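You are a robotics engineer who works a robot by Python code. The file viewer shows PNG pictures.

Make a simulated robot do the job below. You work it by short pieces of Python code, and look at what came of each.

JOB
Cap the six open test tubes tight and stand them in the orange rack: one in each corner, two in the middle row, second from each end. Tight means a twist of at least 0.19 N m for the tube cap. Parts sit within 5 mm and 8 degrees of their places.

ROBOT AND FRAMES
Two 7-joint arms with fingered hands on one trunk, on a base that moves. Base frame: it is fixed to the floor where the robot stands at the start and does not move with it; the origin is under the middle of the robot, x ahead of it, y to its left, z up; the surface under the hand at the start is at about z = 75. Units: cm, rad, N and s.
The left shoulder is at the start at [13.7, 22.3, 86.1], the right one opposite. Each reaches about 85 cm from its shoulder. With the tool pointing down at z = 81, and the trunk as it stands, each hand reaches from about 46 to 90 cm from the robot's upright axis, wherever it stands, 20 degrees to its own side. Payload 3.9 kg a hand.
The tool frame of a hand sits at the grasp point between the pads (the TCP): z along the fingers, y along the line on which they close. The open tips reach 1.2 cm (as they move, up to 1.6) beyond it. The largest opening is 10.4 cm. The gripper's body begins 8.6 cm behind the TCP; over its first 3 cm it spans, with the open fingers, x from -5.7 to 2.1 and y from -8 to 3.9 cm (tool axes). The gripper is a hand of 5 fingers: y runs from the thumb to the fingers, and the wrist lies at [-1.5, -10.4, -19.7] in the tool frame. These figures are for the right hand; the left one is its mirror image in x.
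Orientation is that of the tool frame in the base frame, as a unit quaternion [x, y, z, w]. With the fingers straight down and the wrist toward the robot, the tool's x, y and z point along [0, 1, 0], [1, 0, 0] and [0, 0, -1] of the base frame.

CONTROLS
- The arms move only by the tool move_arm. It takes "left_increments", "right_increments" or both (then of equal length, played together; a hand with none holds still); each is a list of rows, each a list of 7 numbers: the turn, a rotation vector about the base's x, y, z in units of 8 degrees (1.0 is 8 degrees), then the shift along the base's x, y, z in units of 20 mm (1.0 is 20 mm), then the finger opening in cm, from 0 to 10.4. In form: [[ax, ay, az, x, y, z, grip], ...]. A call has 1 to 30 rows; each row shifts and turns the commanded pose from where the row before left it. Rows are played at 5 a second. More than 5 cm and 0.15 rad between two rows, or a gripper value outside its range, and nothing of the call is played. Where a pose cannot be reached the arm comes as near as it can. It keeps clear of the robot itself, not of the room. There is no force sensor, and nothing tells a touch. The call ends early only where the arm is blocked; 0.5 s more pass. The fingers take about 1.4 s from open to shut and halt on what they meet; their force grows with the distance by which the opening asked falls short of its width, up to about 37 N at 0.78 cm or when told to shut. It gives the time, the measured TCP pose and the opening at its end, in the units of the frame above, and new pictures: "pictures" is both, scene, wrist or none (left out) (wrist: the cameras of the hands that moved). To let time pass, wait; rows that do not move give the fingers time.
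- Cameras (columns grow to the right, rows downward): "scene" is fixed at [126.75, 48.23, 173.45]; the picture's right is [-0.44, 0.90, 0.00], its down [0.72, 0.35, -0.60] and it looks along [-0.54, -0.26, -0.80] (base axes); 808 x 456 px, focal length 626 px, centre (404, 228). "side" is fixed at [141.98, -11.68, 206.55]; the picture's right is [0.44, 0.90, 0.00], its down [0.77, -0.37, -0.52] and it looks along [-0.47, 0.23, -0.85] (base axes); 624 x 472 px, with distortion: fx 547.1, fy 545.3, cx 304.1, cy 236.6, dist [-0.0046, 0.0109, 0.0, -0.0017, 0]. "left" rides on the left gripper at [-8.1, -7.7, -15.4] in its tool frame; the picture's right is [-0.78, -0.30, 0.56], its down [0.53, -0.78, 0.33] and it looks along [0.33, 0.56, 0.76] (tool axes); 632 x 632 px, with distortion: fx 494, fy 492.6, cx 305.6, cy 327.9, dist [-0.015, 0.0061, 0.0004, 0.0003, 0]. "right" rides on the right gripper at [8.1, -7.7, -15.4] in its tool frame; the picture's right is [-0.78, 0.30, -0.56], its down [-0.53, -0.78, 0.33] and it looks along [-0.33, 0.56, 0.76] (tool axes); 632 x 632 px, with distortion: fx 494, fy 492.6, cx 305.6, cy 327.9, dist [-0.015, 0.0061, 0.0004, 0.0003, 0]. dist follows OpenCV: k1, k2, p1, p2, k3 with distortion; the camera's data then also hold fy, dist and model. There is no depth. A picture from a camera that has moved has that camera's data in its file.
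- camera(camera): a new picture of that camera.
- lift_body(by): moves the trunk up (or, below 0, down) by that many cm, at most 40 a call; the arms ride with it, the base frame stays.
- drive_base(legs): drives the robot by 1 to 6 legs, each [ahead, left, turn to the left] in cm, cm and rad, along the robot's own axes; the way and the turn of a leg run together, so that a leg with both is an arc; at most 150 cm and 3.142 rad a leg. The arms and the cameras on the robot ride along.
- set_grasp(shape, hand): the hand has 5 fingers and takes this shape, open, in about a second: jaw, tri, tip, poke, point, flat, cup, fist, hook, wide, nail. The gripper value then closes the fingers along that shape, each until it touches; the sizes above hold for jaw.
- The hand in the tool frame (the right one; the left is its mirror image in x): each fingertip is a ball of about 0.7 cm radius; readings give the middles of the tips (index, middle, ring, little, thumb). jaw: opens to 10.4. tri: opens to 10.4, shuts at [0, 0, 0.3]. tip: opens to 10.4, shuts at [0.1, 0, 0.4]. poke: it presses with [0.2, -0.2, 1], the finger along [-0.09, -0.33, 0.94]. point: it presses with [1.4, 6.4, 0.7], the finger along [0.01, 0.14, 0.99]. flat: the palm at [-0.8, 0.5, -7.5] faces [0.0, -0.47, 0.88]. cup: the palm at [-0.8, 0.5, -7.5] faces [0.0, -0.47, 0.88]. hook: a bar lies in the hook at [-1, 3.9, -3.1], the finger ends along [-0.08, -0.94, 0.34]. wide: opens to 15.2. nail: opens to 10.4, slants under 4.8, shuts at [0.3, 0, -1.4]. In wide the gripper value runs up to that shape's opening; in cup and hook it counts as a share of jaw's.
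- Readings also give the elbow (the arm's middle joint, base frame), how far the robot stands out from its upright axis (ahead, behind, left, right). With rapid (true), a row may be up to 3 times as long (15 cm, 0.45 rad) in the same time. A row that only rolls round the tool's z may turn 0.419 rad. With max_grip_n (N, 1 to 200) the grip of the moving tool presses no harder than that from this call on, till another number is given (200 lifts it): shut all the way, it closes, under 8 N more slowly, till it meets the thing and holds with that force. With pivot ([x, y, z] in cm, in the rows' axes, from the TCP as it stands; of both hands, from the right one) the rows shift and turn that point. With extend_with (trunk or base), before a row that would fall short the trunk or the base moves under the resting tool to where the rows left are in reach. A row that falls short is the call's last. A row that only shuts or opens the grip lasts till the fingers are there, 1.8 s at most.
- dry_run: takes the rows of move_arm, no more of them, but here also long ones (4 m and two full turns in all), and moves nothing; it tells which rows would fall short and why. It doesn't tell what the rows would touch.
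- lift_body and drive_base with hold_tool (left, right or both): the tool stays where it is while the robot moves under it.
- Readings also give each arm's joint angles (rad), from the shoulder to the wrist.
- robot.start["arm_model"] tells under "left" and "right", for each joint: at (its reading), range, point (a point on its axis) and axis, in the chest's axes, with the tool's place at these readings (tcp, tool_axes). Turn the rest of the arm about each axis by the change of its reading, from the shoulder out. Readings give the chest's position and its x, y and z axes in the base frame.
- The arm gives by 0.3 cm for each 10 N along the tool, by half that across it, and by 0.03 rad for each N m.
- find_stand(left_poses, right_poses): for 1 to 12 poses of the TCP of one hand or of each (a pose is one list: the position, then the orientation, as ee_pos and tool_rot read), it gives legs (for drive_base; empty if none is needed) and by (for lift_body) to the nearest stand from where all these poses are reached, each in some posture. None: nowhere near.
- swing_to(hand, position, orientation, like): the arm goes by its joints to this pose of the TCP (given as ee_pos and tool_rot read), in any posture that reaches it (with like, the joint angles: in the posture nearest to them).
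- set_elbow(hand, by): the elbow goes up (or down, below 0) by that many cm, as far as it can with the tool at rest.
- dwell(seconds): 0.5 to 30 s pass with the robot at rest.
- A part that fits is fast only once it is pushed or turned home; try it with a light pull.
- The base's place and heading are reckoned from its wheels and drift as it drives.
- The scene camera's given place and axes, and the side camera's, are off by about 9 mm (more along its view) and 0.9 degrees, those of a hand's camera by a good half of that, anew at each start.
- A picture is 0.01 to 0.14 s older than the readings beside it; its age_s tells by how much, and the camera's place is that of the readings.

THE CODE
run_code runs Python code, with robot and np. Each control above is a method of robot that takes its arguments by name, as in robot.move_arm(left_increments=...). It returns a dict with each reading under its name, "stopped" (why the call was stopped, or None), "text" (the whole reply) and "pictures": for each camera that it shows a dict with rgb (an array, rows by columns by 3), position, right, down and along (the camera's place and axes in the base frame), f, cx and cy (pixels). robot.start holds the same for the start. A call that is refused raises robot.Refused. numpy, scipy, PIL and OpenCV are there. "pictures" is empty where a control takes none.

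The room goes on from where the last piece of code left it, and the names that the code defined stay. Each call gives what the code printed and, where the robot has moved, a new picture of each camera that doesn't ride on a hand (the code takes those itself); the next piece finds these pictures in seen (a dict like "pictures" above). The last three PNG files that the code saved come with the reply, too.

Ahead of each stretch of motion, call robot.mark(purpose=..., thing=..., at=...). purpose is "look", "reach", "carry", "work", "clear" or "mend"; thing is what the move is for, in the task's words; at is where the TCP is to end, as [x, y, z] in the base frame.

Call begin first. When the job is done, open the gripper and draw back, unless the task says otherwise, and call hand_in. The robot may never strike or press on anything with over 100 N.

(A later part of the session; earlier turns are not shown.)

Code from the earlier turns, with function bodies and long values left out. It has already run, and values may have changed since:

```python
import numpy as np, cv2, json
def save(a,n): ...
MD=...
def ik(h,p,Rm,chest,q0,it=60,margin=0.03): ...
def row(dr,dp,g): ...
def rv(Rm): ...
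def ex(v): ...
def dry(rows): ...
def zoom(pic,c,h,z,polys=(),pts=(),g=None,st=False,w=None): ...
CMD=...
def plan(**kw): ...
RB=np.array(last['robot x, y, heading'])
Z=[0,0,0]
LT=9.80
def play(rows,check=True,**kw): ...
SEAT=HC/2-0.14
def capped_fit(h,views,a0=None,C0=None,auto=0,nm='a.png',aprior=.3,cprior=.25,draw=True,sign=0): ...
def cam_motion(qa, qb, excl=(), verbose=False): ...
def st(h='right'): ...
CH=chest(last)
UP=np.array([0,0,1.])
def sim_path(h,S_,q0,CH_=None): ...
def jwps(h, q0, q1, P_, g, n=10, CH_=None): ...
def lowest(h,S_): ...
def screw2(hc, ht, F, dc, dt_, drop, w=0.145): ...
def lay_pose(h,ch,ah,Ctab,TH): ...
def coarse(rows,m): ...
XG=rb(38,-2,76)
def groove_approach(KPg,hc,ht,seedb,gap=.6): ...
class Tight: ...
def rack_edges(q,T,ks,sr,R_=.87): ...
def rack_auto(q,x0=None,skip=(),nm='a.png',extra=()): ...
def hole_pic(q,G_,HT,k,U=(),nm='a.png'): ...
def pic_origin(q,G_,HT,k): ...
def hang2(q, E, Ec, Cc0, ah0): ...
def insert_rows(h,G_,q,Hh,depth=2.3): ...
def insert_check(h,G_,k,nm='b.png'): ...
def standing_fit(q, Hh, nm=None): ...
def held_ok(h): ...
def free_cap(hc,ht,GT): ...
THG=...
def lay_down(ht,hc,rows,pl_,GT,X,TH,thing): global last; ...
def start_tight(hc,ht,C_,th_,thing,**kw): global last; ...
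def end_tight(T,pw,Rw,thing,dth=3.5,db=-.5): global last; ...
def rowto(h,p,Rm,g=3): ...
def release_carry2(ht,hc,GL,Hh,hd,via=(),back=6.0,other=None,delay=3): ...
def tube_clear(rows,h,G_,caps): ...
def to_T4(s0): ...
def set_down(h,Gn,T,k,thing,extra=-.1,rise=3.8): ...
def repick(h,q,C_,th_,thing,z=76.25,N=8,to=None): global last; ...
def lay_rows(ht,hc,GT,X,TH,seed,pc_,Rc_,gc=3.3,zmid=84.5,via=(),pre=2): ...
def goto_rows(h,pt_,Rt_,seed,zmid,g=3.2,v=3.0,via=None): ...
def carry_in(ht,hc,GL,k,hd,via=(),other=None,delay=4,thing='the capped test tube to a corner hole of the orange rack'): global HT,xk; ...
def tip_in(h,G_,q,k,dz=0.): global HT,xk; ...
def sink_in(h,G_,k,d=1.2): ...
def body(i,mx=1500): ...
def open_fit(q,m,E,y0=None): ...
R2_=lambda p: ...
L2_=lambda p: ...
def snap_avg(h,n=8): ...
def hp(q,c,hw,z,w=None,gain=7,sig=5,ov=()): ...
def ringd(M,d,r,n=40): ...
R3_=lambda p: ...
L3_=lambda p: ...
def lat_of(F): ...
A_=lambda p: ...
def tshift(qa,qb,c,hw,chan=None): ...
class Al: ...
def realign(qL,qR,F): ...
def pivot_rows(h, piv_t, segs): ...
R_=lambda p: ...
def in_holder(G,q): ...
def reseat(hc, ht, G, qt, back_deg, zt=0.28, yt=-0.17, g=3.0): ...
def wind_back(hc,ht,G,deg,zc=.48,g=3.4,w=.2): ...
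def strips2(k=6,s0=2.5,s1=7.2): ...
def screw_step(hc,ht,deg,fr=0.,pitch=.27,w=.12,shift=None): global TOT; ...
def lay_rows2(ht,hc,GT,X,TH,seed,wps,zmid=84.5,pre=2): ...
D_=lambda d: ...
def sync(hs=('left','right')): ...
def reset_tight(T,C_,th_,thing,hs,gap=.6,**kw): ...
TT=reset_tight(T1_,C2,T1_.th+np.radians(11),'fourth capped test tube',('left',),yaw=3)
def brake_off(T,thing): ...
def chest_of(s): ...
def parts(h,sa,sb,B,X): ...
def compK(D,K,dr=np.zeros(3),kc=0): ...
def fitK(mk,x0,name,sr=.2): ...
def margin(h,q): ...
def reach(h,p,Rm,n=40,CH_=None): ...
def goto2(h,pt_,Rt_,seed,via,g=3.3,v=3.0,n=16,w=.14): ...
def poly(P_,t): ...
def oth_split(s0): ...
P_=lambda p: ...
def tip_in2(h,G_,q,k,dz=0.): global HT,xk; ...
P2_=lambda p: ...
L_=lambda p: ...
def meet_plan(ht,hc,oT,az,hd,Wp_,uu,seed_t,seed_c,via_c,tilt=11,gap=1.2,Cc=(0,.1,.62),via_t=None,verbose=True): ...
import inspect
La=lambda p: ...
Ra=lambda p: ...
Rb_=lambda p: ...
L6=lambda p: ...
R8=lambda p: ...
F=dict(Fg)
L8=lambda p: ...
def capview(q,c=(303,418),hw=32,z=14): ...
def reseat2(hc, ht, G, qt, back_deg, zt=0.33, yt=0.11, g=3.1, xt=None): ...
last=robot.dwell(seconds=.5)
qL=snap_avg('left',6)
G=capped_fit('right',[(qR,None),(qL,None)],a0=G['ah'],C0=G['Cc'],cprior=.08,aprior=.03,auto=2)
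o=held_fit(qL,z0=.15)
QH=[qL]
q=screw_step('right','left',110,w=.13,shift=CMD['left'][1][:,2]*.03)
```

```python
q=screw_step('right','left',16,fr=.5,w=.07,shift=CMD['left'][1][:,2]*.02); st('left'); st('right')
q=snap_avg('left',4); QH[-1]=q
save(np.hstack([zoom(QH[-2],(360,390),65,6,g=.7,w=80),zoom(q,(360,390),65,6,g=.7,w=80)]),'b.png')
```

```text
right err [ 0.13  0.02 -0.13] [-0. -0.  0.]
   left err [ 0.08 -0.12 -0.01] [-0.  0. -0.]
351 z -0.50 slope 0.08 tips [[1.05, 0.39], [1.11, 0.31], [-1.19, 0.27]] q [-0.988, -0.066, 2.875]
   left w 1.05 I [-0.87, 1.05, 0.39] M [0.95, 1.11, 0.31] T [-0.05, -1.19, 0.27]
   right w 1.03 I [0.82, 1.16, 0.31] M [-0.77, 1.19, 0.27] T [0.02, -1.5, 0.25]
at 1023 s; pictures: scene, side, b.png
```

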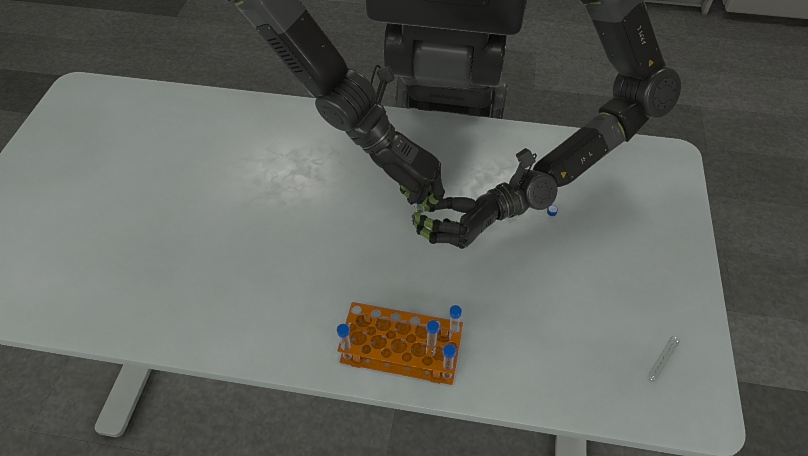

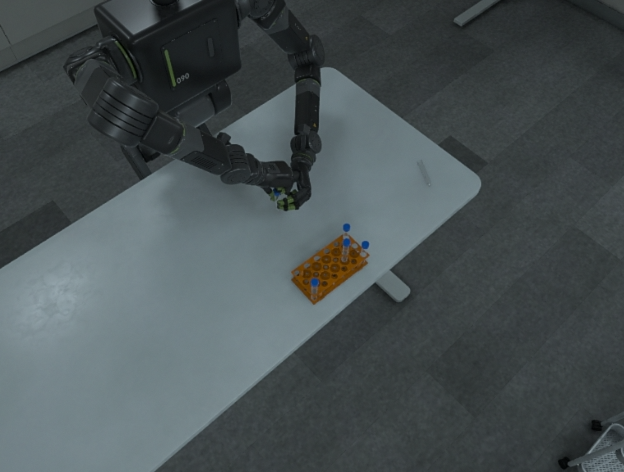

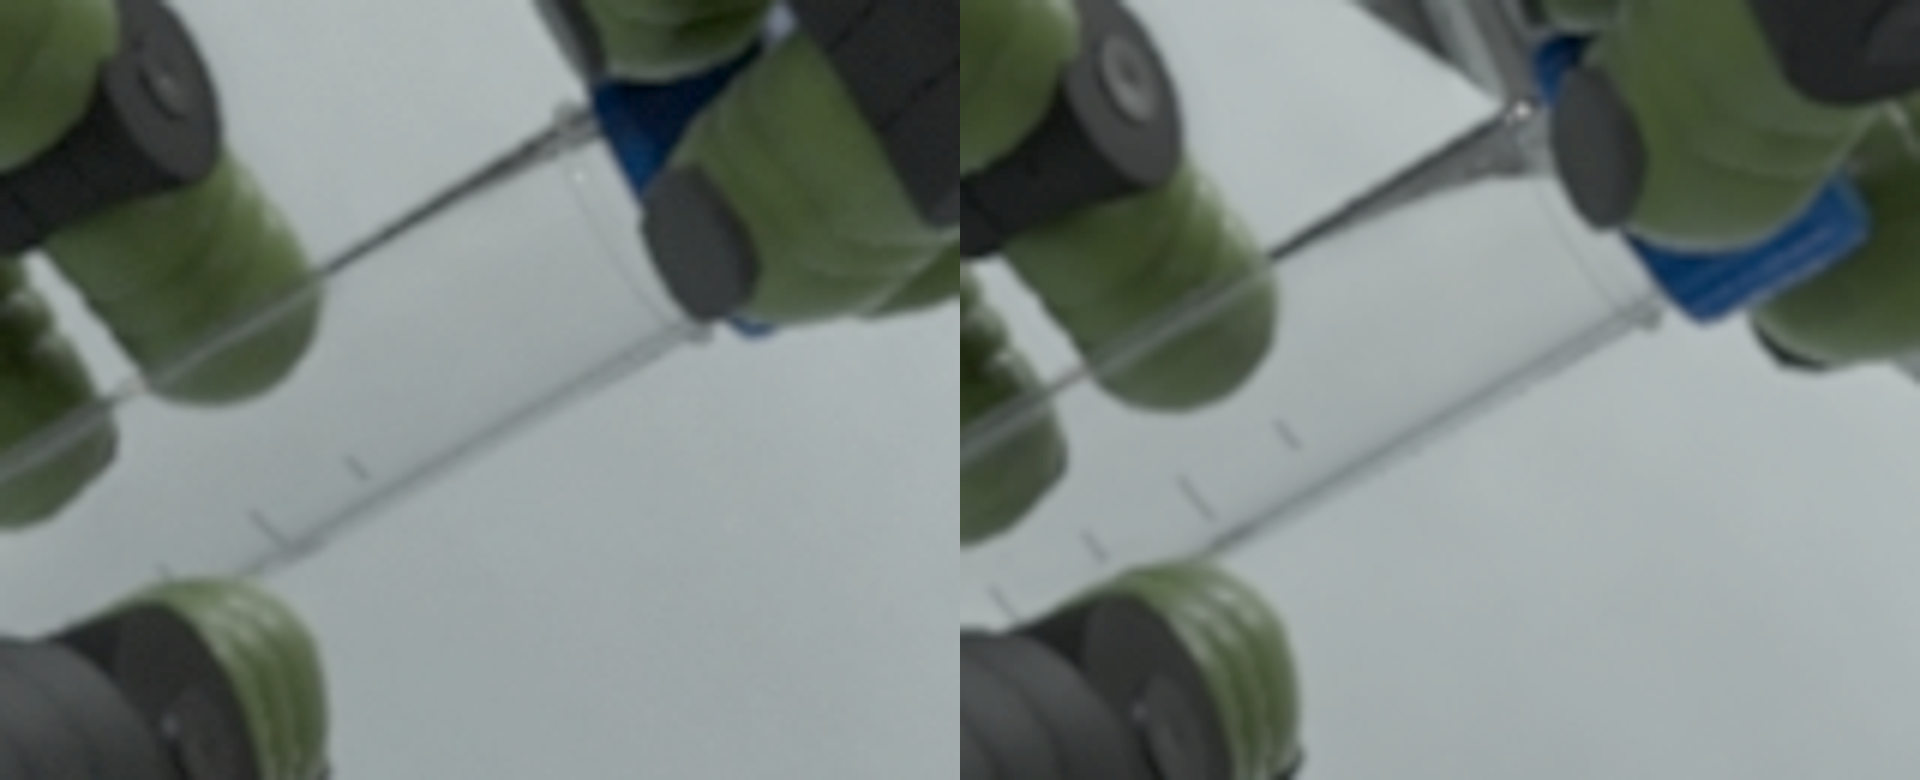

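```python
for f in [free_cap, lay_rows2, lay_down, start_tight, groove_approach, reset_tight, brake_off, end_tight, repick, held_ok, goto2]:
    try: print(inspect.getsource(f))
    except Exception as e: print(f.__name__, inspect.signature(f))
for i in range(556,575):
    print('--',i); print(body(i,1300))
print(XG,THG,RB)
```

```text
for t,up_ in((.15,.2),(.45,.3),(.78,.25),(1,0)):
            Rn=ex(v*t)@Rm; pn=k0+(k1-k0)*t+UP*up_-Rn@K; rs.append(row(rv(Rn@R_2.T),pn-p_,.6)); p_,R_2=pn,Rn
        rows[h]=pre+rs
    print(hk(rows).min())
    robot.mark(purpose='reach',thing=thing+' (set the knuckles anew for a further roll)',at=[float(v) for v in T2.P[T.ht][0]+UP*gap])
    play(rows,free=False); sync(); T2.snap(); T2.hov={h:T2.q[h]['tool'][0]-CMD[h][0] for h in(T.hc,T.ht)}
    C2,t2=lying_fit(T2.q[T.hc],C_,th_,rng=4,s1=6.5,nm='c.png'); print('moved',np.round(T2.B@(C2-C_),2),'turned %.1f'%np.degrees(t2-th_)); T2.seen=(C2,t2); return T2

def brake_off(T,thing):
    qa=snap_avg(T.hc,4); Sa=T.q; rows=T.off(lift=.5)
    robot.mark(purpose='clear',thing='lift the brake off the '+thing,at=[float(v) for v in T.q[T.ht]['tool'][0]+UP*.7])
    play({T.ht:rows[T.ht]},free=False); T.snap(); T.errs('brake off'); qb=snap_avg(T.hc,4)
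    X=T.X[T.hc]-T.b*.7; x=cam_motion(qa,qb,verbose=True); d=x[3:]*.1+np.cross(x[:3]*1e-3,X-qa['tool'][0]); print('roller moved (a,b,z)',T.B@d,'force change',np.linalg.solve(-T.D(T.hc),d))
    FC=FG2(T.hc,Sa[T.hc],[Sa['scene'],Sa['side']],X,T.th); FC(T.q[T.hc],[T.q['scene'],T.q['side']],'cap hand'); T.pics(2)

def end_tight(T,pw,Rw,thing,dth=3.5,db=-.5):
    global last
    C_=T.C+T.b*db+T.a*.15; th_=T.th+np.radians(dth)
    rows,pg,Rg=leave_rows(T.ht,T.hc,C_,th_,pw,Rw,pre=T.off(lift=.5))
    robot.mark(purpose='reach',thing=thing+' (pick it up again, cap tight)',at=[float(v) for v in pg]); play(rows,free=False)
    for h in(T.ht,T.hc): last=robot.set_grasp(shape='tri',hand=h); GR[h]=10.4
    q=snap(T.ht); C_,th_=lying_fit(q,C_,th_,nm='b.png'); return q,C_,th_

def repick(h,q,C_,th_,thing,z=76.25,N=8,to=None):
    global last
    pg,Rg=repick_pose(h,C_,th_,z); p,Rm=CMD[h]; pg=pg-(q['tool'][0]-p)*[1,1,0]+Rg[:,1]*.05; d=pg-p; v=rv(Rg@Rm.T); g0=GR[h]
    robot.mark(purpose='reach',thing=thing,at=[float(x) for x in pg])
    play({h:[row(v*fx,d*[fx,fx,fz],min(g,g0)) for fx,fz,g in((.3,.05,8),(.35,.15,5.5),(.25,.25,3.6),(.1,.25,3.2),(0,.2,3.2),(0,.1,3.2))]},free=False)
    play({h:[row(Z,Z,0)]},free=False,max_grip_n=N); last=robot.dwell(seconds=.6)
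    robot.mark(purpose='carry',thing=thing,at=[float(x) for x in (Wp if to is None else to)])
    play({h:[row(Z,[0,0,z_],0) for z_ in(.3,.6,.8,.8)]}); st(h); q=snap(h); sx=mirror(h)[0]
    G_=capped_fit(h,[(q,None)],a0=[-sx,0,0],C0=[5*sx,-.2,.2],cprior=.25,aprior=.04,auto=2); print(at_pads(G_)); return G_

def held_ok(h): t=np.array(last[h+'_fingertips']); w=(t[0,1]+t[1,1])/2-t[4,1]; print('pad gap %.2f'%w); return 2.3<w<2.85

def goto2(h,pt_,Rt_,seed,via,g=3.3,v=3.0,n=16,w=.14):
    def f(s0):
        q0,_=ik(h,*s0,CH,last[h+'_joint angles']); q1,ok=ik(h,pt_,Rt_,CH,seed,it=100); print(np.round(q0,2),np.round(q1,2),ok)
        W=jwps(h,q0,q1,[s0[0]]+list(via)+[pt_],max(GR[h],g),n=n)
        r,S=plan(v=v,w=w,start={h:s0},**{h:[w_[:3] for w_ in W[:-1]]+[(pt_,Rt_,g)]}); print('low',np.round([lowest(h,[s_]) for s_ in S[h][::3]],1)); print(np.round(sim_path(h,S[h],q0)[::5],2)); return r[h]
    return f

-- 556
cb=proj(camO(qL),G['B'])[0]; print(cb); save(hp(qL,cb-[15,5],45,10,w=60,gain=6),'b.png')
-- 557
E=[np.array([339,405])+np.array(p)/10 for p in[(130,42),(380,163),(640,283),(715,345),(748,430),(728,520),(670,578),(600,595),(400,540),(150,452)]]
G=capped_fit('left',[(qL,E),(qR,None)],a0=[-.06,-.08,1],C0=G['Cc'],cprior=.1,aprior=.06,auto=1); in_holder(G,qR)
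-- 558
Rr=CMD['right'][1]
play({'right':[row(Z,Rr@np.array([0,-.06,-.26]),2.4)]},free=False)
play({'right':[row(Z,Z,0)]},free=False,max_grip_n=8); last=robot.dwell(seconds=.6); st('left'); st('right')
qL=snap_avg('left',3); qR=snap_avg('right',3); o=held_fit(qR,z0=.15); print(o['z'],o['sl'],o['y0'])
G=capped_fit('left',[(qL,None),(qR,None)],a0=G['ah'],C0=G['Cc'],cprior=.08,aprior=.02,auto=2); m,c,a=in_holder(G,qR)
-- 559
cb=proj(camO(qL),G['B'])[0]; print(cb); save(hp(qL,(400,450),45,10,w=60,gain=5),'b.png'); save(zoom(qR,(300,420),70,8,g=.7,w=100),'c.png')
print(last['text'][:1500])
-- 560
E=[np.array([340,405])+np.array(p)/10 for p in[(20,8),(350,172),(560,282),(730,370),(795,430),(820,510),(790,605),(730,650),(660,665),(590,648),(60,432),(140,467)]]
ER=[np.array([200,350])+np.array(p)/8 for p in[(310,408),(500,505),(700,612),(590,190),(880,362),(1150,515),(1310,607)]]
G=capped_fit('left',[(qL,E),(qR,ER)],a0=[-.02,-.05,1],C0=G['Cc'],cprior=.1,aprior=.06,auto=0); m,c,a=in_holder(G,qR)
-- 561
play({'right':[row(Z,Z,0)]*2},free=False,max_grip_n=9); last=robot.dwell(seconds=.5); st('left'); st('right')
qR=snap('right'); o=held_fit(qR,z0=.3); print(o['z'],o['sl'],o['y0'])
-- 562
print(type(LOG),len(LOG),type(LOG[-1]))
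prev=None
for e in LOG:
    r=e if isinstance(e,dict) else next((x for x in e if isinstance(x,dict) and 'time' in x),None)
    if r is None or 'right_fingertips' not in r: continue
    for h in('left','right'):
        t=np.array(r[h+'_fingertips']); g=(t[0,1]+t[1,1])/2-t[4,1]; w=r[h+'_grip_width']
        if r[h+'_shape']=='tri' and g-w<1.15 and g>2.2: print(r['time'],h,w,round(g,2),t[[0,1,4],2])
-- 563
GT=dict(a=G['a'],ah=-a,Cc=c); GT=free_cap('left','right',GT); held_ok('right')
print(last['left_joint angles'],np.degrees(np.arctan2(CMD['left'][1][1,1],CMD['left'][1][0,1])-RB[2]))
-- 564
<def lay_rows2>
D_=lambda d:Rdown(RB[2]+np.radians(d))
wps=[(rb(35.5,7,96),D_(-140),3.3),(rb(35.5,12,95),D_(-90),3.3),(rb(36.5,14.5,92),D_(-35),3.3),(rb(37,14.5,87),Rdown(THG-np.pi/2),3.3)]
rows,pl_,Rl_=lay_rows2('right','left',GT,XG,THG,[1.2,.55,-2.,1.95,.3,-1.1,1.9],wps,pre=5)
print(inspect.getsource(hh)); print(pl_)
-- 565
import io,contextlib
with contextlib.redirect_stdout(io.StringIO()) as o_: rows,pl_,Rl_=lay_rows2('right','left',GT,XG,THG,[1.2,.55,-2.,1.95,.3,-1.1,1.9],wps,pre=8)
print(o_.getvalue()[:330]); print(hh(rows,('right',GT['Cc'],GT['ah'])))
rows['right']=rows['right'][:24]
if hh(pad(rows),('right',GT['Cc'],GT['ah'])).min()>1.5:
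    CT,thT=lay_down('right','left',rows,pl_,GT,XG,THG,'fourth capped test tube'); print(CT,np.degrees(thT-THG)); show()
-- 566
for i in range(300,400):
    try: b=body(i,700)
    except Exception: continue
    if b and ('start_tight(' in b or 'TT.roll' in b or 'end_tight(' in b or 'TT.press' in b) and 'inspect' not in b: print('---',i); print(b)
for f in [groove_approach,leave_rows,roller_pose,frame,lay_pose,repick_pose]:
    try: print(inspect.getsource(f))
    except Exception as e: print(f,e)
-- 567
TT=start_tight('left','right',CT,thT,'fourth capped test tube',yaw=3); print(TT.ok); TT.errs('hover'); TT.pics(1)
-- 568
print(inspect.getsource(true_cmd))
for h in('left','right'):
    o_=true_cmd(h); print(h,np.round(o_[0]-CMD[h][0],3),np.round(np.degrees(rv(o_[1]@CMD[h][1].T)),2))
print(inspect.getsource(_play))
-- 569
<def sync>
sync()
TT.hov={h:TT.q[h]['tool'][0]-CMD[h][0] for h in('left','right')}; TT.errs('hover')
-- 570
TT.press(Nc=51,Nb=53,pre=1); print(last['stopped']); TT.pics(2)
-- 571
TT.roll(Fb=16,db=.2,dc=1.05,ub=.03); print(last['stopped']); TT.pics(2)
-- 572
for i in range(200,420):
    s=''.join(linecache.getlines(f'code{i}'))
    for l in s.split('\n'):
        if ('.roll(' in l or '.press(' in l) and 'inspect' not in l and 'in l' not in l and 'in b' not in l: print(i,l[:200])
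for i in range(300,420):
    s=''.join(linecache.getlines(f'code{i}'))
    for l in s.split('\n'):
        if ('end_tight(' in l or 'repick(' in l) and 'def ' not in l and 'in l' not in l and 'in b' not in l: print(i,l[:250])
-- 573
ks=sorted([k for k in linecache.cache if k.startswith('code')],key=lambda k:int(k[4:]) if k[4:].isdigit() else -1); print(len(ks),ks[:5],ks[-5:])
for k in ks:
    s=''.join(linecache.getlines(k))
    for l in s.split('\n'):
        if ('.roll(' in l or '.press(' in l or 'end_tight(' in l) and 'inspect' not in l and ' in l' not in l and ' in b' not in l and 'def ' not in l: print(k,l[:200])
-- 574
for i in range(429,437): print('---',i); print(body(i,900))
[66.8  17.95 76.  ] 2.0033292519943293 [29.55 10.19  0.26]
at 1023 s; pictures: none, as the robot has not moved
```

```python
import types
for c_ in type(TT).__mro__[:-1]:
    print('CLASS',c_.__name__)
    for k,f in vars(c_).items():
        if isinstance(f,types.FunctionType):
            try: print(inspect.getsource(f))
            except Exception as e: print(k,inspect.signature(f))
for i in range(575,592):
    print('--',i); print(body(i,500))
```

```text
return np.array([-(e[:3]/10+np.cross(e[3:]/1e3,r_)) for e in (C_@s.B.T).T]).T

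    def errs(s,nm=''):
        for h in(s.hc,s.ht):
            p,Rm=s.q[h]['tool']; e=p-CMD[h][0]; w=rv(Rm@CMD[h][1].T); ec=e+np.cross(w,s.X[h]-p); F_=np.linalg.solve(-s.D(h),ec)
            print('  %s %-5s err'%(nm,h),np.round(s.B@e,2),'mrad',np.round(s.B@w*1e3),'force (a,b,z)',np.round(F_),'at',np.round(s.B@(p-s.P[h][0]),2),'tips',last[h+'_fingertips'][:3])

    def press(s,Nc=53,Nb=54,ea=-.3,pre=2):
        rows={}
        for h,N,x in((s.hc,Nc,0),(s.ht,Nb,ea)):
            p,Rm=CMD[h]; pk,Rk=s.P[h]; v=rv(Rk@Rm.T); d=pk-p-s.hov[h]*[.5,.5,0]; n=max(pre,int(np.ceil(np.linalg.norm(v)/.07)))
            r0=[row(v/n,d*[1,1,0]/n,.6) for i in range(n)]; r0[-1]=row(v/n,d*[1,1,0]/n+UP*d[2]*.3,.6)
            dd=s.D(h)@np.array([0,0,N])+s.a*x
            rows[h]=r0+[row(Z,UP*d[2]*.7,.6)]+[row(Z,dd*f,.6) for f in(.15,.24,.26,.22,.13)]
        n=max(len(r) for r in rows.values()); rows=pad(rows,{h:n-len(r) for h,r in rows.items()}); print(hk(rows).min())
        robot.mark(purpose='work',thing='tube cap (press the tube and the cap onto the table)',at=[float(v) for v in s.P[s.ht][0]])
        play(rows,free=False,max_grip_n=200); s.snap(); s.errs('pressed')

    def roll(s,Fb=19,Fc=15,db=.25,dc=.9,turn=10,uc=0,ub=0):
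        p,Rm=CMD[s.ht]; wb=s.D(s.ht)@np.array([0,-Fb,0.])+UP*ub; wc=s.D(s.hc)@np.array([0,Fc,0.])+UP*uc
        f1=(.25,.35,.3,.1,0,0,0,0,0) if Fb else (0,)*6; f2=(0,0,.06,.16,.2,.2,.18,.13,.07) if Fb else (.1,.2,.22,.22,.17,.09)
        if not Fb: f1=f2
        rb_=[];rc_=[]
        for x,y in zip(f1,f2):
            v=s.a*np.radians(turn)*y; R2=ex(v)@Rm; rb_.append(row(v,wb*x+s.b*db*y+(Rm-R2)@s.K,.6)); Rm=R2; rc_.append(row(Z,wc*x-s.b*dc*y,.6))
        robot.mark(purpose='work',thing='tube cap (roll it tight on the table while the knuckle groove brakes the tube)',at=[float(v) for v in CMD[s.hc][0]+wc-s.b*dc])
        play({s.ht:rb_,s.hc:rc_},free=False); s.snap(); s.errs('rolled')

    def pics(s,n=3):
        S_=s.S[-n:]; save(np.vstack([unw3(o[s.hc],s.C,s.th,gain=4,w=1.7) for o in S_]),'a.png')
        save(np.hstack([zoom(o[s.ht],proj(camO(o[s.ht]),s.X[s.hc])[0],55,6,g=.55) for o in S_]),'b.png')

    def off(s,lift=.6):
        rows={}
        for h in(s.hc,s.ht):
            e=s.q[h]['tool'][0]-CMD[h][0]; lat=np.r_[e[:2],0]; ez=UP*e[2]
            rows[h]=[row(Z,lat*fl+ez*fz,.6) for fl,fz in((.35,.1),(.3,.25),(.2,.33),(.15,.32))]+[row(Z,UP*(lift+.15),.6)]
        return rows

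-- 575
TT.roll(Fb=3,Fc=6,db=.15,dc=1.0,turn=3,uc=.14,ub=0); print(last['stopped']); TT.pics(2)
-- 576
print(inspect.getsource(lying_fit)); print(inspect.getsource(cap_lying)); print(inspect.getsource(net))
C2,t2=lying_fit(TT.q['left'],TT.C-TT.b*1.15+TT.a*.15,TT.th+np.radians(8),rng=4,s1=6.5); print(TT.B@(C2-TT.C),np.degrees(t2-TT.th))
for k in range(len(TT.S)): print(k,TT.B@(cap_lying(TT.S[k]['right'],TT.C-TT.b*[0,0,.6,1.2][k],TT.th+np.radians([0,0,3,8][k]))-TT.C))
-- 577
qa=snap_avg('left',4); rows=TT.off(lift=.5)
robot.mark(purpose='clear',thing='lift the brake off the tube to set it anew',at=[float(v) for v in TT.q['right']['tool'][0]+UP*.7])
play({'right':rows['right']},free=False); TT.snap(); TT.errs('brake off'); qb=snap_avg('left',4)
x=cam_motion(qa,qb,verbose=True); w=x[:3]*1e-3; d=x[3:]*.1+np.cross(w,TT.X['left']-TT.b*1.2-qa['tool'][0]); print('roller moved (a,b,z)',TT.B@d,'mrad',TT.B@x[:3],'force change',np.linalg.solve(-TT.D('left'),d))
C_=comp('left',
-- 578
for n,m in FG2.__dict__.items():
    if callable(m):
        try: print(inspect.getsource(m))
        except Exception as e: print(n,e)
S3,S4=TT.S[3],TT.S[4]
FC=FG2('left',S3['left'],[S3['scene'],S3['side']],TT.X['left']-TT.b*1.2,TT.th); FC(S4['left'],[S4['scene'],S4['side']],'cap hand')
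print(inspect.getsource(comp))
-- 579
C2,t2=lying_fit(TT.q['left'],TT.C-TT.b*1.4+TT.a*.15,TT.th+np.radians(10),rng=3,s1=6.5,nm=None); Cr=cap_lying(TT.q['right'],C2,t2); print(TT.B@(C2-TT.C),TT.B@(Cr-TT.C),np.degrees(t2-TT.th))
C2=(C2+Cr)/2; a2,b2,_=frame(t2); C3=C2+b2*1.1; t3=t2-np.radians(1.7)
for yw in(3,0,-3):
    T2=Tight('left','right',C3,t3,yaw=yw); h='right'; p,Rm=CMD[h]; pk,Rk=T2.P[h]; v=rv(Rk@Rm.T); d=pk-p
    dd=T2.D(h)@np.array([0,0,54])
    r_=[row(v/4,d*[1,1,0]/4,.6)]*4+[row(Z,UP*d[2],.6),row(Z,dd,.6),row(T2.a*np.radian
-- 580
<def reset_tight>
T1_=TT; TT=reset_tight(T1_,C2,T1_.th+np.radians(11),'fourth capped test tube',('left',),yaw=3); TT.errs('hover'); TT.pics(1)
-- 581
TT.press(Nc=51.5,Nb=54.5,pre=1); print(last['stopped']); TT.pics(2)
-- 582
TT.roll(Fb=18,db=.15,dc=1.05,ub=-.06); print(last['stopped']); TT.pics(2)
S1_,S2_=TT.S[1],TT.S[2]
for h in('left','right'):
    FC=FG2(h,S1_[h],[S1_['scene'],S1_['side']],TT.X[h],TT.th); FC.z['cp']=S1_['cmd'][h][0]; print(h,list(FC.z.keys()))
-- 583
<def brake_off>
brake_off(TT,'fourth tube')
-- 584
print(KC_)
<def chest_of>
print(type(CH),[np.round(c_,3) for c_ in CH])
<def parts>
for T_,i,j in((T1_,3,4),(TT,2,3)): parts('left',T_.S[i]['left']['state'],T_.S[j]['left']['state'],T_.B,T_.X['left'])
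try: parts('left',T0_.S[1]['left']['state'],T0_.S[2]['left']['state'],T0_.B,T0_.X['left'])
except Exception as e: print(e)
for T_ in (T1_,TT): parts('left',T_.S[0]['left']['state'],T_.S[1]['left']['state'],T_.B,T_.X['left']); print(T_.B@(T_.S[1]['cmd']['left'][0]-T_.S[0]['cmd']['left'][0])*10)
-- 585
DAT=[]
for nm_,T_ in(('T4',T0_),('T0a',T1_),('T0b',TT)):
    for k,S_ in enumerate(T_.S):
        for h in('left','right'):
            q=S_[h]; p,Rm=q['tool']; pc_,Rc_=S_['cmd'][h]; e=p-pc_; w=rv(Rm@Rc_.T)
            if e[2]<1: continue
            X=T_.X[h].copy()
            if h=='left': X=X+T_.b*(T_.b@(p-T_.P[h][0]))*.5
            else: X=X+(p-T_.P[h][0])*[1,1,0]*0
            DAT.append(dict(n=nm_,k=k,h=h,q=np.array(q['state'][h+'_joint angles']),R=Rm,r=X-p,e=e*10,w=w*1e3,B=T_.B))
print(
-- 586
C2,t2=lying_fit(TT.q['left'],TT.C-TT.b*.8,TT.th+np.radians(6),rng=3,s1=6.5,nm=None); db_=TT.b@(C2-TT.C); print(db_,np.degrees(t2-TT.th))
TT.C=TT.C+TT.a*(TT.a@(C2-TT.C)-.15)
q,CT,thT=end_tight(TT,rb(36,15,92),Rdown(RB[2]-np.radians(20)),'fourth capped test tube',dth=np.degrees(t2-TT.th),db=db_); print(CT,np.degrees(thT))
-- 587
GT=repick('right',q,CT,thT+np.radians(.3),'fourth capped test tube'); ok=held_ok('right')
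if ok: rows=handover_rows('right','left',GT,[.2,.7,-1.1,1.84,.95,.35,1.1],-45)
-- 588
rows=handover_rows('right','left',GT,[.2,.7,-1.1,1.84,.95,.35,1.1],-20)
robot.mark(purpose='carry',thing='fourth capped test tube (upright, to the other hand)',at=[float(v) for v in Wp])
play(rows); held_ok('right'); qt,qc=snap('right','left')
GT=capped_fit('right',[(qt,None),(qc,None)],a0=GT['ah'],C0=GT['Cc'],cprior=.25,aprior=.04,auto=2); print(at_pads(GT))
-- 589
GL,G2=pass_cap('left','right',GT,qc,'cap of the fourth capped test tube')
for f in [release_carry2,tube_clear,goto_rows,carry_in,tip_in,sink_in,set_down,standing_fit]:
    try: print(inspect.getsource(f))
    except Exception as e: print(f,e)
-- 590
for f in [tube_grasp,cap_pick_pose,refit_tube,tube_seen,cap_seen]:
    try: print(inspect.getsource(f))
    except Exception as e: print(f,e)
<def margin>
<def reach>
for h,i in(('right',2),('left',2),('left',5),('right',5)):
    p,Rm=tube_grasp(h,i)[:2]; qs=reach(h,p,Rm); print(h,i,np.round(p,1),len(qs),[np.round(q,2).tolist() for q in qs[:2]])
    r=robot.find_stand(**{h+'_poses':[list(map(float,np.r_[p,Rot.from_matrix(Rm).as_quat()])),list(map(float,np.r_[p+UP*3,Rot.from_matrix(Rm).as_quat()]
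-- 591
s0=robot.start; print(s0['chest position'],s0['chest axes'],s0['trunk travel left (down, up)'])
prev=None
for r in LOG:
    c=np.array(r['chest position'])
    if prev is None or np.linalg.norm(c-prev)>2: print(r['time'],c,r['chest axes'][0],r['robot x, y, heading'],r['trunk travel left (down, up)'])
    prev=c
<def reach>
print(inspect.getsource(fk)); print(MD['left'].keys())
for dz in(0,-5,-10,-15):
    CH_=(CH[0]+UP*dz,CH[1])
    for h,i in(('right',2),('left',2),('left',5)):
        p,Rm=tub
at 1023 s; pictures: none, as the robot has not moved
```

```python
qL=snap_avg('left',4); qR=snap_avg('right',4)
G=capped_fit('right',[(qR,None),(qL,None)],a0=G['ah'],C0=G['Cc'],cprior=.1,aprior=.06,auto=2); m,c,a=in_holder(G,qL)
print(last['left_joint angles'],last['right_joint angles']); print(MD['left']['rg'].T)
GT=dict(a=G['a'],ah=-a,Cc=c+np.array([0,0,.4])); GT['Bh']=GT['Cc']+GT['ah']*(LT-SEAT)
pl_,Rl_=lay_pose('left',GT['Cc'],-GT['ah'],XG,THG); print(pl_)
for sd in([1.5,.3,-1.75,1.5,2.15,-1.55,-1.85],[.3,.6,-1.,1.8,-2,-1.5,1.]):
    print(ik('left',pl_+UP*3,Rl_,CH,sd,it=100))
for q_ in reach('left',pl_+UP*1,Rl_)[:12]: print(np.round(q_,2))
```

```text
cap in hand [-0.04  0.06  0.63] axis in hand [0.02 0.04 1.  ] sd [0.04 0.04 0.07 0.   0.  ] 
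  C [63.98 20.49 91.01] a [ 0.05 -0.07  1.  ] (5.0 deg off vertical) bottom [63.55 21.18 81.65] off [-0.02  0.01 -0.09 -0.4  -0.2 ] cost 6.6/81
tube at the pads [ 0.    0.02 -0.12] cap [-4.52  0.13  0.25] axis [-1.    0.02  0.08]
[0.03, 0.609, -0.764, 1.77, -0.197, 0.267, 2.196] [2.098, 0.211, -2.564, 2.016, -0.988, -0.066, 2.875]
[[-1.15 -0.4  -2.57  0.03 -2.86 -2.01 -3.  ]
 [ 2.97  2.57  2.57  2.51  2.86  2.01  3.  ]]
[68.74 13.82 76.28]
(array([ 1.25, -0.27, -1.86,  0.58,  2.05, -1.63, -2.15]), True)
(array([ 1.11, -0.37,  1.35,  0.21, -1.06, -1.98,  2.97]), False)
[ 1.14 -0.31 -1.66  0.46  1.8  -1.68 -2.2 ]
[ 1.13 -0.31 -1.6   0.45  1.74 -1.7  -2.2 ]
[ 1.1  -0.31 -1.48  0.45  1.61 -1.73 -2.19]
[ 1.17 -0.31 -1.75  0.45  1.89 -1.66 -2.2 ]
[ 1.07 -0.31 -1.37  0.45  1.49 -1.76 -2.19]
[ 1.17 -0.32 -1.77  0.44  1.92 -1.66 -2.21]
[ 1.09 -0.32 -1.44  0.43  1.56 -1.74 -2.2 ]
[ 1.23 -0.33 -2.04  0.46  2.2  -1.59 -2.24]
[ 1.23 -0.33 -2.02  0.45  2.18 -1.6  -2.24]
[ 1.23 -0.33 -2.02  0.45  2.18 -1.6  -2.24]
[ 1.23 -0.33 -2.02  0.45  2.18 -1.6  -2.24]
[ 1.23 -0.33 -2.03  0.45 -0.94  1.6   0.9 ]
at 1023 s; pictures: a.png
```

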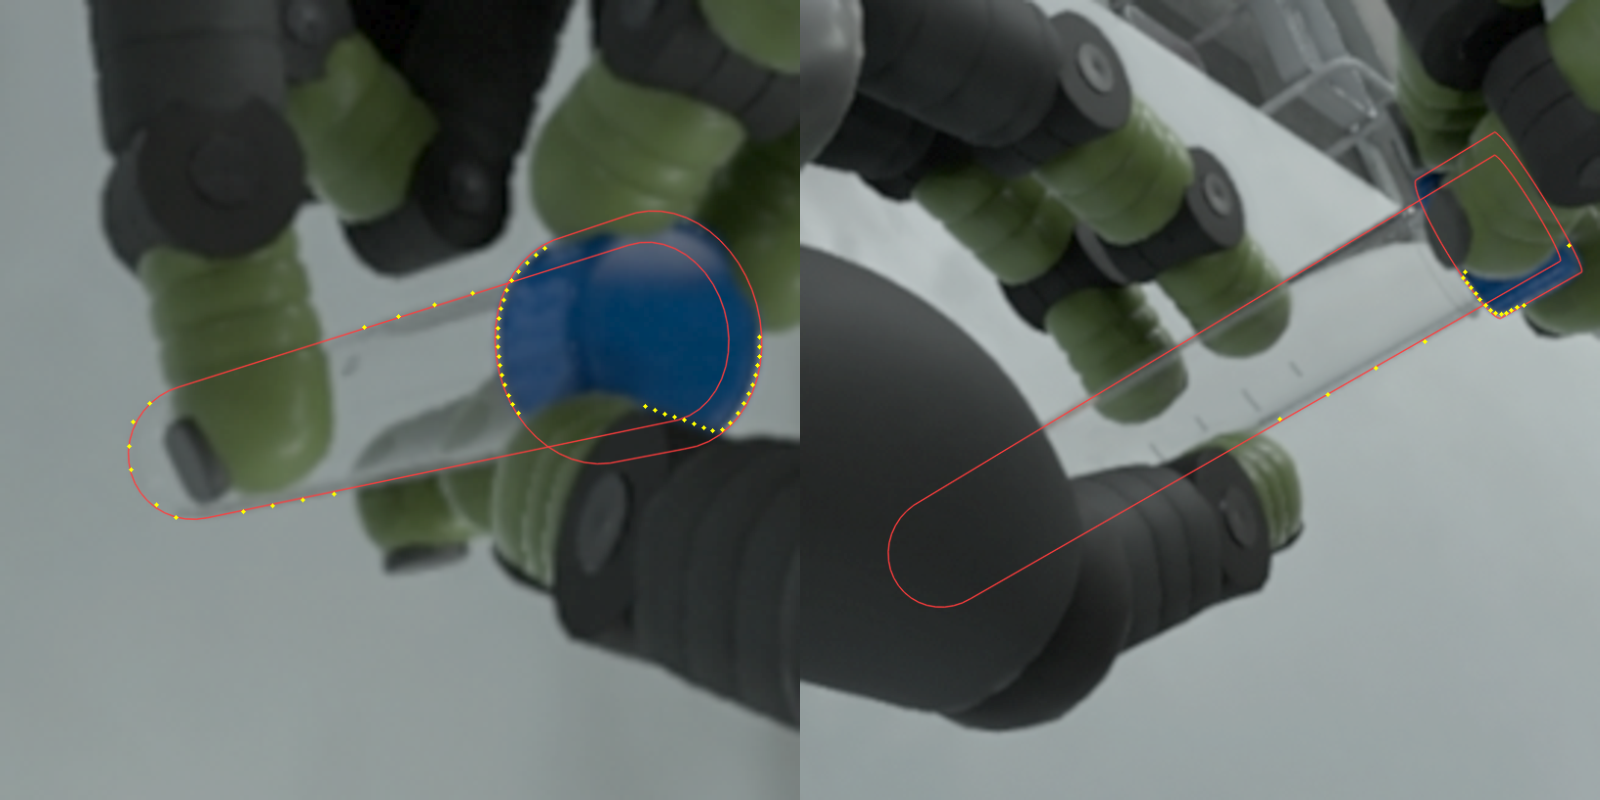

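```python
p0,R0=CMD['left']; q0=np.array(last['left_joint angles'])
print('geodesic deg',np.degrees(np.linalg.norm(rv(Rl_@R0.T))))
def plen(W,R_):
    t=0
    for w in W: t+=np.linalg.norm(rv(w[1]@R_.T)); R_=w[1]
    return np.degrees(t)
for nm_,sd in(('a',[1.25,-.27,-1.86,.58,2.05,-1.63,-2.15]),('b',[1.23,-.33,-2.03,.45,-.94,1.6,.9])):
    q1,ok=ik('left',pl_+UP*3,Rl_,CH,sd,it=100)
    W=jwps('left',q0,q1,[p0,np.r_[(p0[:2]+pl_[:2])/2,86],pl_+UP*3],0,n=16)
    r1,S1=plan(v=2.6,w=.14,left=[w[:3] for w in W[:-1]]+[(pl_+UP*3,Rl_,0),(pl_+UP*.7,Rl_,0)])
    print(nm_,ok,round(plen(W,R0)),len(r1['left'])); print(np.round(sim_path('left',S1['left'],q0)[::3],2)); print('low',np.round([lowest('left',[s_]) for s_ in S1['left'][::3]],1))
    print(robot.dry_run(left_increments=coarse(r1['left'],28))['text'][:400])
r1,S1=plan(v=2.6,w=.14,left=[(np.r_[(p0[:2]+pl_[:2])/2,86],ex(rv(Rl_@R0.T)*.5)@R0,0),(pl_+UP*3,Rl_,0),(pl_+UP*.7,Rl_,0)])
print('geo',len(r1['left'])); print(np.round(sim_path('left',S1['left'],q0)[::3],2)); print(robot.dry_run(left_increments=r1['left'])['text'][:400])
```

```text
geodesic deg 174.1308790821248
a True 219 30
[[ 0.03  0.61 -0.76  1.77 -0.19  0.28  2.2   1.  ]
 [ 0.11  0.65 -0.84  1.87 -0.34  0.05  2.08  1.  ]
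 [ 0.46  0.76 -1.2   1.95 -0.37 -0.2   1.97  1.  ]
 [ 0.92  0.75 -1.64  1.97 -0.22 -0.32  1.75  1.  ]
 [ 1.32  0.62 -2.01  1.93 -0.04 -0.3   1.55  1.  ]
 [ 1.62  0.38 -2.29  1.85  0.06 -0.17  1.43  1.  ]
 [ 1.79  0.12 -2.48  1.73  0.06  0.05  1.38  1.  ]
 [ 1.83 -0.06 -2.53  1.56 -0.22  0.33  1.48  1.  ]
 [ 1.77 -0.19 -2.53  1.32 -0.33  0.7   1.33  1.  ]
 [ 1.59 -0.31 -2.51  0.94 -0.39  1.17  1.05  1.  ]
 [ 1.28 -0.37 -2.3   0.43 -0.67  1.55  0.85  1.  ]]
low [80.  81.  82.3 82.9 82.5 82.2 81.7 80.5 79.4 78.4 75.7]
left hand would fall short: row 8, 9, 10, 11, 12, 13, 14, 15 (row 8: the arm would meet the other arm; short by 0.6 cm and 0.227 rad; the last pose is in reach with the trunk moved by -10.0 cm; with extend_with the robot looks for a place from which the rows are in reach)
left fingertips at the last pose, as now bent (base frame): [[67.3, 14.2, 76.7], [68.0, 12.6, 76.6], [70.4, 11.1, 83.2], [71.0,
b True 183 26
[[ 0.03  0.61 -0.76  1.77 -0.19  0.28  2.2   1.  ]
 [ 0.16  0.61 -0.82  1.67 -0.32  0.42  2.09  1.  ]
 [ 0.32  0.58 -0.9   1.55 -0.48  0.61  1.96  1.  ]
 [ 0.49  0.53 -0.97  1.43 -0.63  0.81  1.83  1.  ]
 [ 0.66  0.46 -1.06  1.3  -0.78  1.01  1.7   1.  ]
 [ 0.82  0.36 -1.16  1.18 -0.93  1.2   1.56  1.  ]
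 [ 0.97  0.22 -1.28  1.04 -1.07  1.38  1.42  1.  ]
 [ 1.09  0.04 -1.41  0.88 -1.21  1.54  1.26  1.  ]
 [ 1.16 -0.2  -1.57  0.63 -1.35  1.68  1.06  1.  ]]
low [80.  79.7 79.6 80.4 81.1 80.3 79.7 79.1 78.1]
left hand would fall short: row 25, 26 (row 25: the arm would meet the other arm; short by 1.5 cm and 0.07 rad; the last pose is in reach with the trunk moved by -10.0 cm; with extend_with the robot looks for a place from which the rows are in reach)
left fingertips at the last pose, as now bent (base frame): [[67.3, 14.2, 76.7], [68.0, 12.6, 76.6], [70.4, 11.1, 83.2], [71.0, 10.0, 83.7], [69.8, 1
geo 25
[[ 0.03  0.61 -0.76  1.77 -0.19  0.28  2.2   1.  ]
 [ 0.25  0.61 -0.89  1.55 -0.28  0.6   2.19  1.  ]
 [ 0.48  0.52 -1.    1.28 -0.41  0.98  2.14  1.  ]
 [ 0.69  0.37 -1.08  1.   -0.54  1.31  2.02  1.  ]
 [ 0.88  0.19 -1.17  0.72 -0.68  1.6   1.82  1.  ]
 [ 1.04 -0.07 -1.29  0.35 -0.85  1.83  1.49  1.  ]
 [ 1.13 -0.27 -1.43  0.13 -1.02  1.9   1.17  0.  ]
 [ 1.16 -0.36 -1.57  0.16 -1.18  1.84  0.97  1.  ]
 [ 1.16 -0.3  -1.68  0.47 -1.31  1.68  0.96  1.  ]]
left hand would fall short: row 17, 18, 24, 25 (row 17: the arm is stretched; short by 0.8 cm and 0.14 rad; the last pose is in reach with the trunk moved by -10.0 cm; with extend_with the robot looks for a place from which the rows are in reach)
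left fingertips at the last pose, as now bent (base frame): [[67.4, 14.3, 76.8], [68.1, 12.6, 76.7], [70.5, 11.1, 83.3], [71.1, 10.0, 83.7], [69.8, 14.5,
at 1023 s; pictures: scene, side
```

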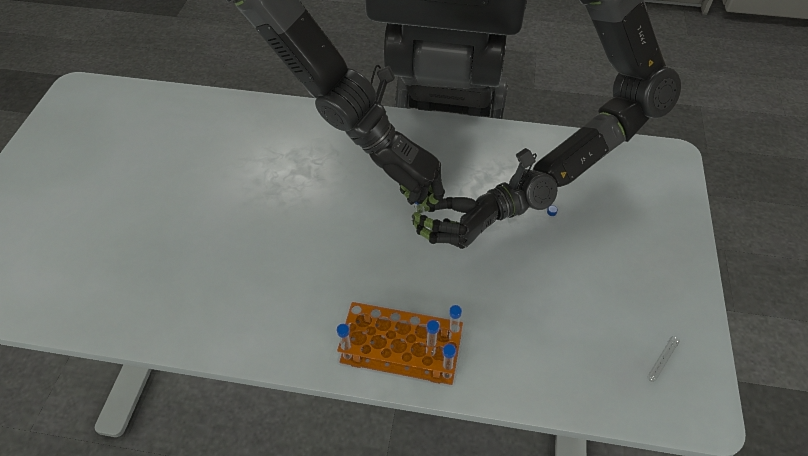

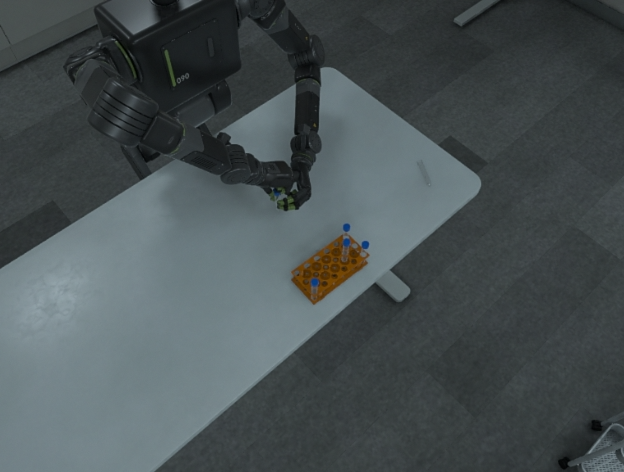

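```python
Tt=Tight('left','right',XG,THG,yaw=3)
for h in('left','right'): print(h,np.round(Tt.P[h][0],1),np.degrees(np.arctan2(Tt.P[h][1][1,1],Tt.P[h][1][0,1])-RB[2]))
pk,Rk=Tt.P['left']
for dz in(0,-1.8):
    qs=reach('left',pk+UP*dz,Rk); print(dz,len(qs))
    seen_=[]
    for q_ in qs:
        if all(np.abs(np.array(q_)-s_).max()>.25 for s_ in seen_): seen_.append(np.array(q_)); print('  ',np.round(q_,2))
print(np.round(ik('left',pk,Rk,CH,[1.1,.13,-1.9,1.7,-2.74,1.6,-1.14],it=100)[0],2))
print(last['chest position'],CH[0],last['trunk travel left (down, up)'])
for S_ in TT.S[:2]:
    print([S_[h]['state'][h+'_joint angles'] for h in('left','right')],S_['left']['state']['chest position'])
```

```text
left [65.4 18.3 74.2] 12.930236476856523
right [72.4  8.1 73.7] 104.46526124326326
0 35
   [ 1.23  0.05 -2.12  1.68  0.56 -1.51  2.2 ]
   [ 0.32  0.07 -1.07  1.68 -0.35 -1.63  1.22]
   [ 0.97  0.15 -1.81  1.68  0.31 -1.64  1.92]
   [ 0.75  0.18 -1.56  1.68  0.09 -1.69  1.69]
   [ 1.35 -0.04 -2.26  1.68 -2.47  1.42 -0.82]
   [ 0.06 -0.13 -0.75  1.68 -0.64 -1.45  0.91]
   [ 1.47 -0.16 -2.42  1.68  0.8  -1.3   2.47]
   [ 1.04  0.13 -1.9   1.68 -2.76  1.61 -1.14]
   [ 0.32  0.07 -1.07  1.68  2.79  1.63 -1.92]
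   [ 1.55 -0.25 -2.51  1.68 -2.27  1.21 -0.59]
-1.8 37
   [ 1.13  0.07 -2.06  1.63  0.47 -1.52  2.13]
   [ 0.28  0.05 -1.04  1.63 -0.39 -1.56  1.21]
   [ 0.88  0.16 -1.76  1.63  0.22 -1.62  1.86]
   [ 1.23  0.01 -2.18  1.63 -2.57  1.46 -0.9 ]
   [ 0.21  0.01 -0.95  1.63  2.67  1.52 -2.01]
   [-0.02 -0.22 -0.65  1.63 -0.73 -1.33  0.84]
   [ 1.44 -0.18 -2.45  1.63 -2.35  1.27 -0.66]
   [ 1.45 -0.19 -2.47  1.63  0.8  -1.25  2.49]
[ 1.06  0.13 -1.92  1.68 -2.74  1.61 -1.12]
[27.2, 9.9, 121.08] [ 27.32   9.69 121.02] [-32.7, 6.4]
[[0.997, 0.065, -1.852, 1.639, 0.426, -1.763, 2.129], [1.367, 0.656, -2.21, 1.438, -0.41, 0.539, 0.874]] [27.28, 9.73, 121.24]
[[0.972, 0.065, -1.864, 1.607, 0.374, -1.731, 2.14], [1.293, 0.656, -2.145, 1.363, -0.379, 0.602, 0.812]] [26.63, 9.64, 121.26]
at 1023 s; pictures: none, as the robot has not moved
```

```python
robot.mark(purpose='mend',thing='fifth tube rolled too deep in the pinch: grip it anew',at=[float(v) for v in CMD['left'][0]-CMD['left'][1][:,2]*.2])
play({'left':[row(Z,-CMD['left'][1][:,2]*.2,2.7)]},free=False)
qL=snap_avg('left',4); qR=snap_avg('right',4); st('left'); st('right')
G=capped_fit('right',[(qR,None),(qL,None)],a0=[-.03,-.03,1],C0=G['Cc'],cprior=.1,aprior=.06,auto=2); m,c,a=in_holder(G,qL)
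```

```text
left err [-0.   -0.15  0.13] [-0.  0. -0.]
   left w 1.32 I [-0.93, 1.43, 0.49] M [0.93, 1.35, 0.45] T [0.01, -1.57, 0.34]
   right w 1.03 I [0.82, 1.16, 0.31] M [-0.77, 1.19, 0.27] T [0.13, -1.57, 0.29]
cap in hand [-0.02  0.04  0.6 ] axis in hand [-0.03 -0.01  1.  ] sd [0.03 0.03 0.06 0.   0.  ] 
  C [63.89 20.4  91.03] a [ 0.   -0.02  1.  ] (1.0 deg off vertical) bottom [63.89 20.57 81.63] off [ 0.05  0.02 -0.02 -0.37 -0.1 ] cost 6.4/89
tube at the pads [0.   0.   0.44] cap [-4.41 -0.03  0.53] axis [-1.   -0.01  0.02]
at 1024 s; pictures: scene, side, a.png
```

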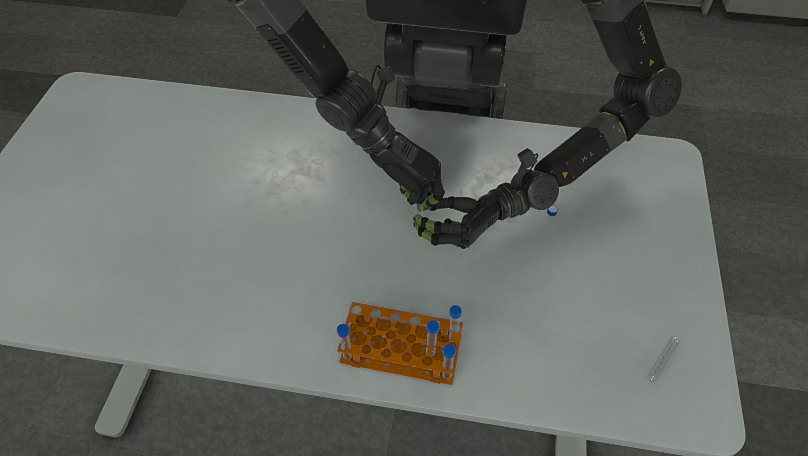

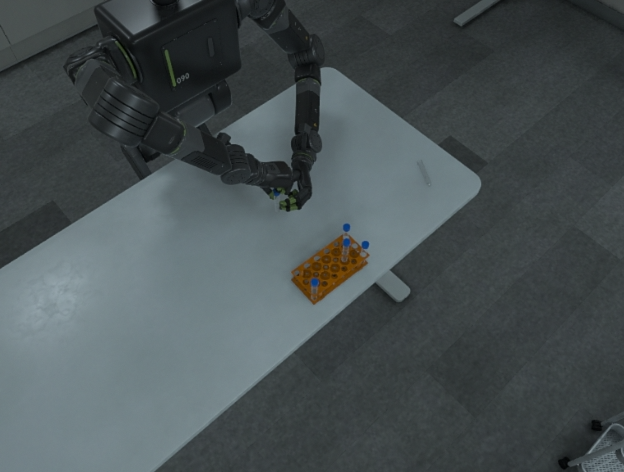

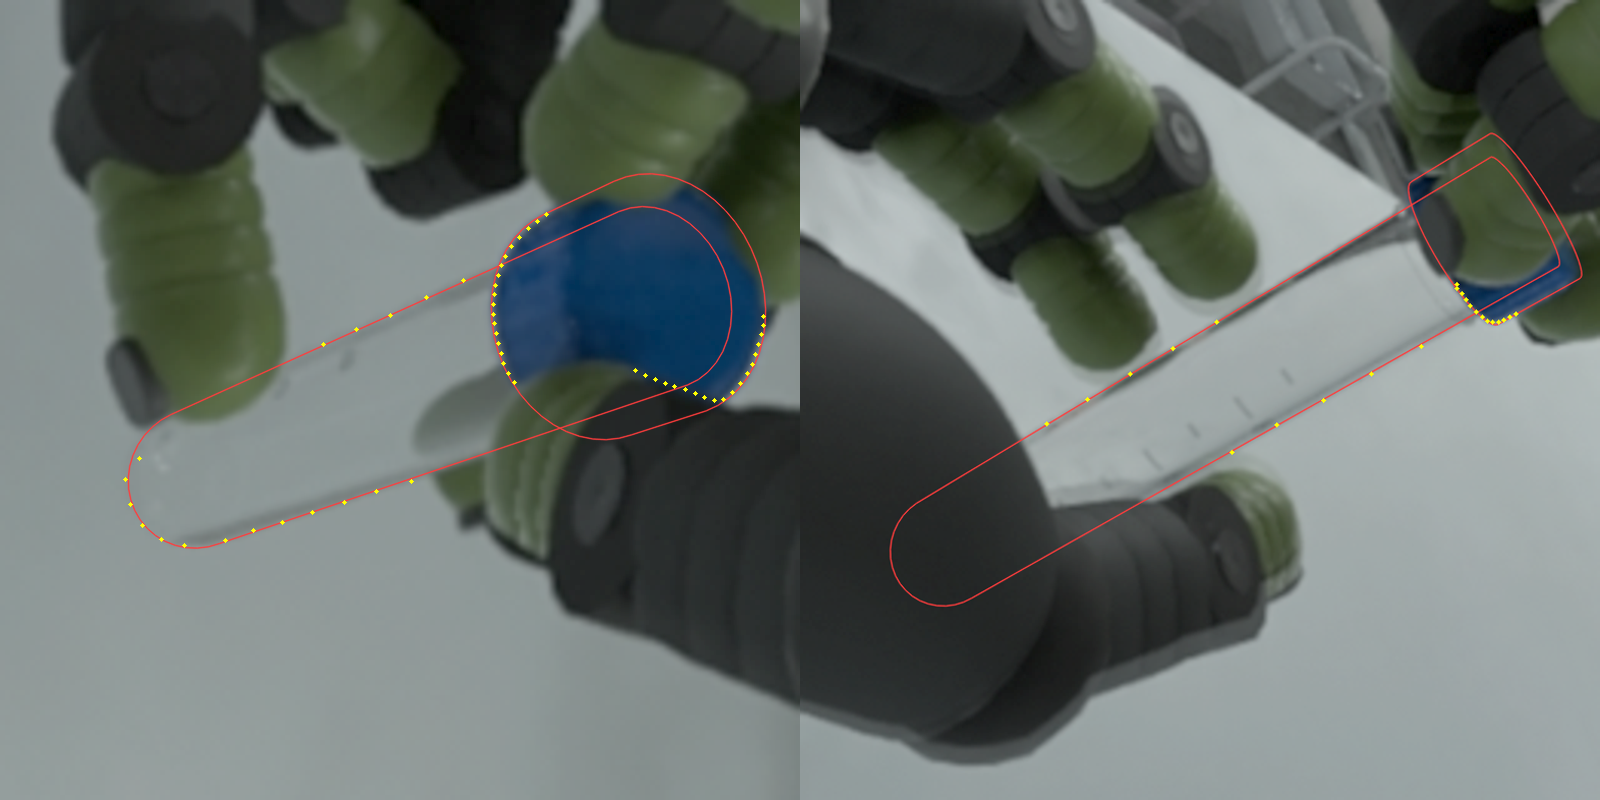

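```python
play({'left':[row(Z,CMD['left'][1][:,2]*.08,2.7),row(Z,Z,0)]},free=False,max_grip_n=9); last=robot.dwell(seconds=.5); st('left'); ok=held_ok('left')
qL=snap_avg('left',3); qR=snap_avg('right',3)
G=capped_fit('right',[(qR,None),(qL,None)],a0=G['ah'],C0=G['Cc'],cprior=.08,aprior=.03,auto=2); m,c,a=in_holder(G,qL)
if ok and .12<m[2]<.5:
    GT=dict(a=G['a'],ah=-a,Cc=c); GT=free_cap('right','left',GT); held_ok('left'); print(last['right_joint angles'])
```

```text
left err [-0.07 -0.12  0.11] [-0.  0.  0.]
   left w 1.03 I [-0.97, 1.16, 0.45] M [0.86, 1.2, 0.41] T [0.02, -1.24, 0.33]
pad gap 2.42
cap in hand [0.01 0.05 0.64] axis in hand [-0.02 -0.05  1.  ] sd [0.03 0.03 0.06 0.   0.  ] 
  C [63.86 20.43 91.04] a [0.   0.02 1.  ] (1.3 deg off vertical) bottom [63.82 20.22 81.64] off [ 0.01 -0.03  0.05 -0.4  -0.06] cost 8.4/100
tube at the pads [ 0.   -0.04  0.47] cap [-4.43 -0.01  0.38] axis [-1.    0.01 -0.02]
   right err [ 0.06  0.   -0.19] [-0.01 -0.    0.  ]
   right err [ 0.12 -0.06 -0.17] [-0.01 -0.    0.  ]
   left w 1.06 I [-1.0, 1.18, 0.37] M [0.86, 1.2, 0.41] T [0.02, -1.24, 0.33]
cap in hand [-4.41 -0.07  0.38] axis in hand [1.   0.01 0.03] sd [0.02 0.04 0.08 0.   0.  ] 
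  C [63.72 20.48 90.91] a [-0.02  0.03  1.  ] (1.8 deg off vertical) bottom [63.86 20.23 81.51] off [-0.05  0.   -0.06  0.05 -0.04] cost 4.6/158
[ 0.   -0.02  0.51]
pad gap 2.43
[2.161, 0.278, -2.496, 2.046, -0.963, 0.038, 2.868]
at 1029 s; pictures: scene, side, a.png
```

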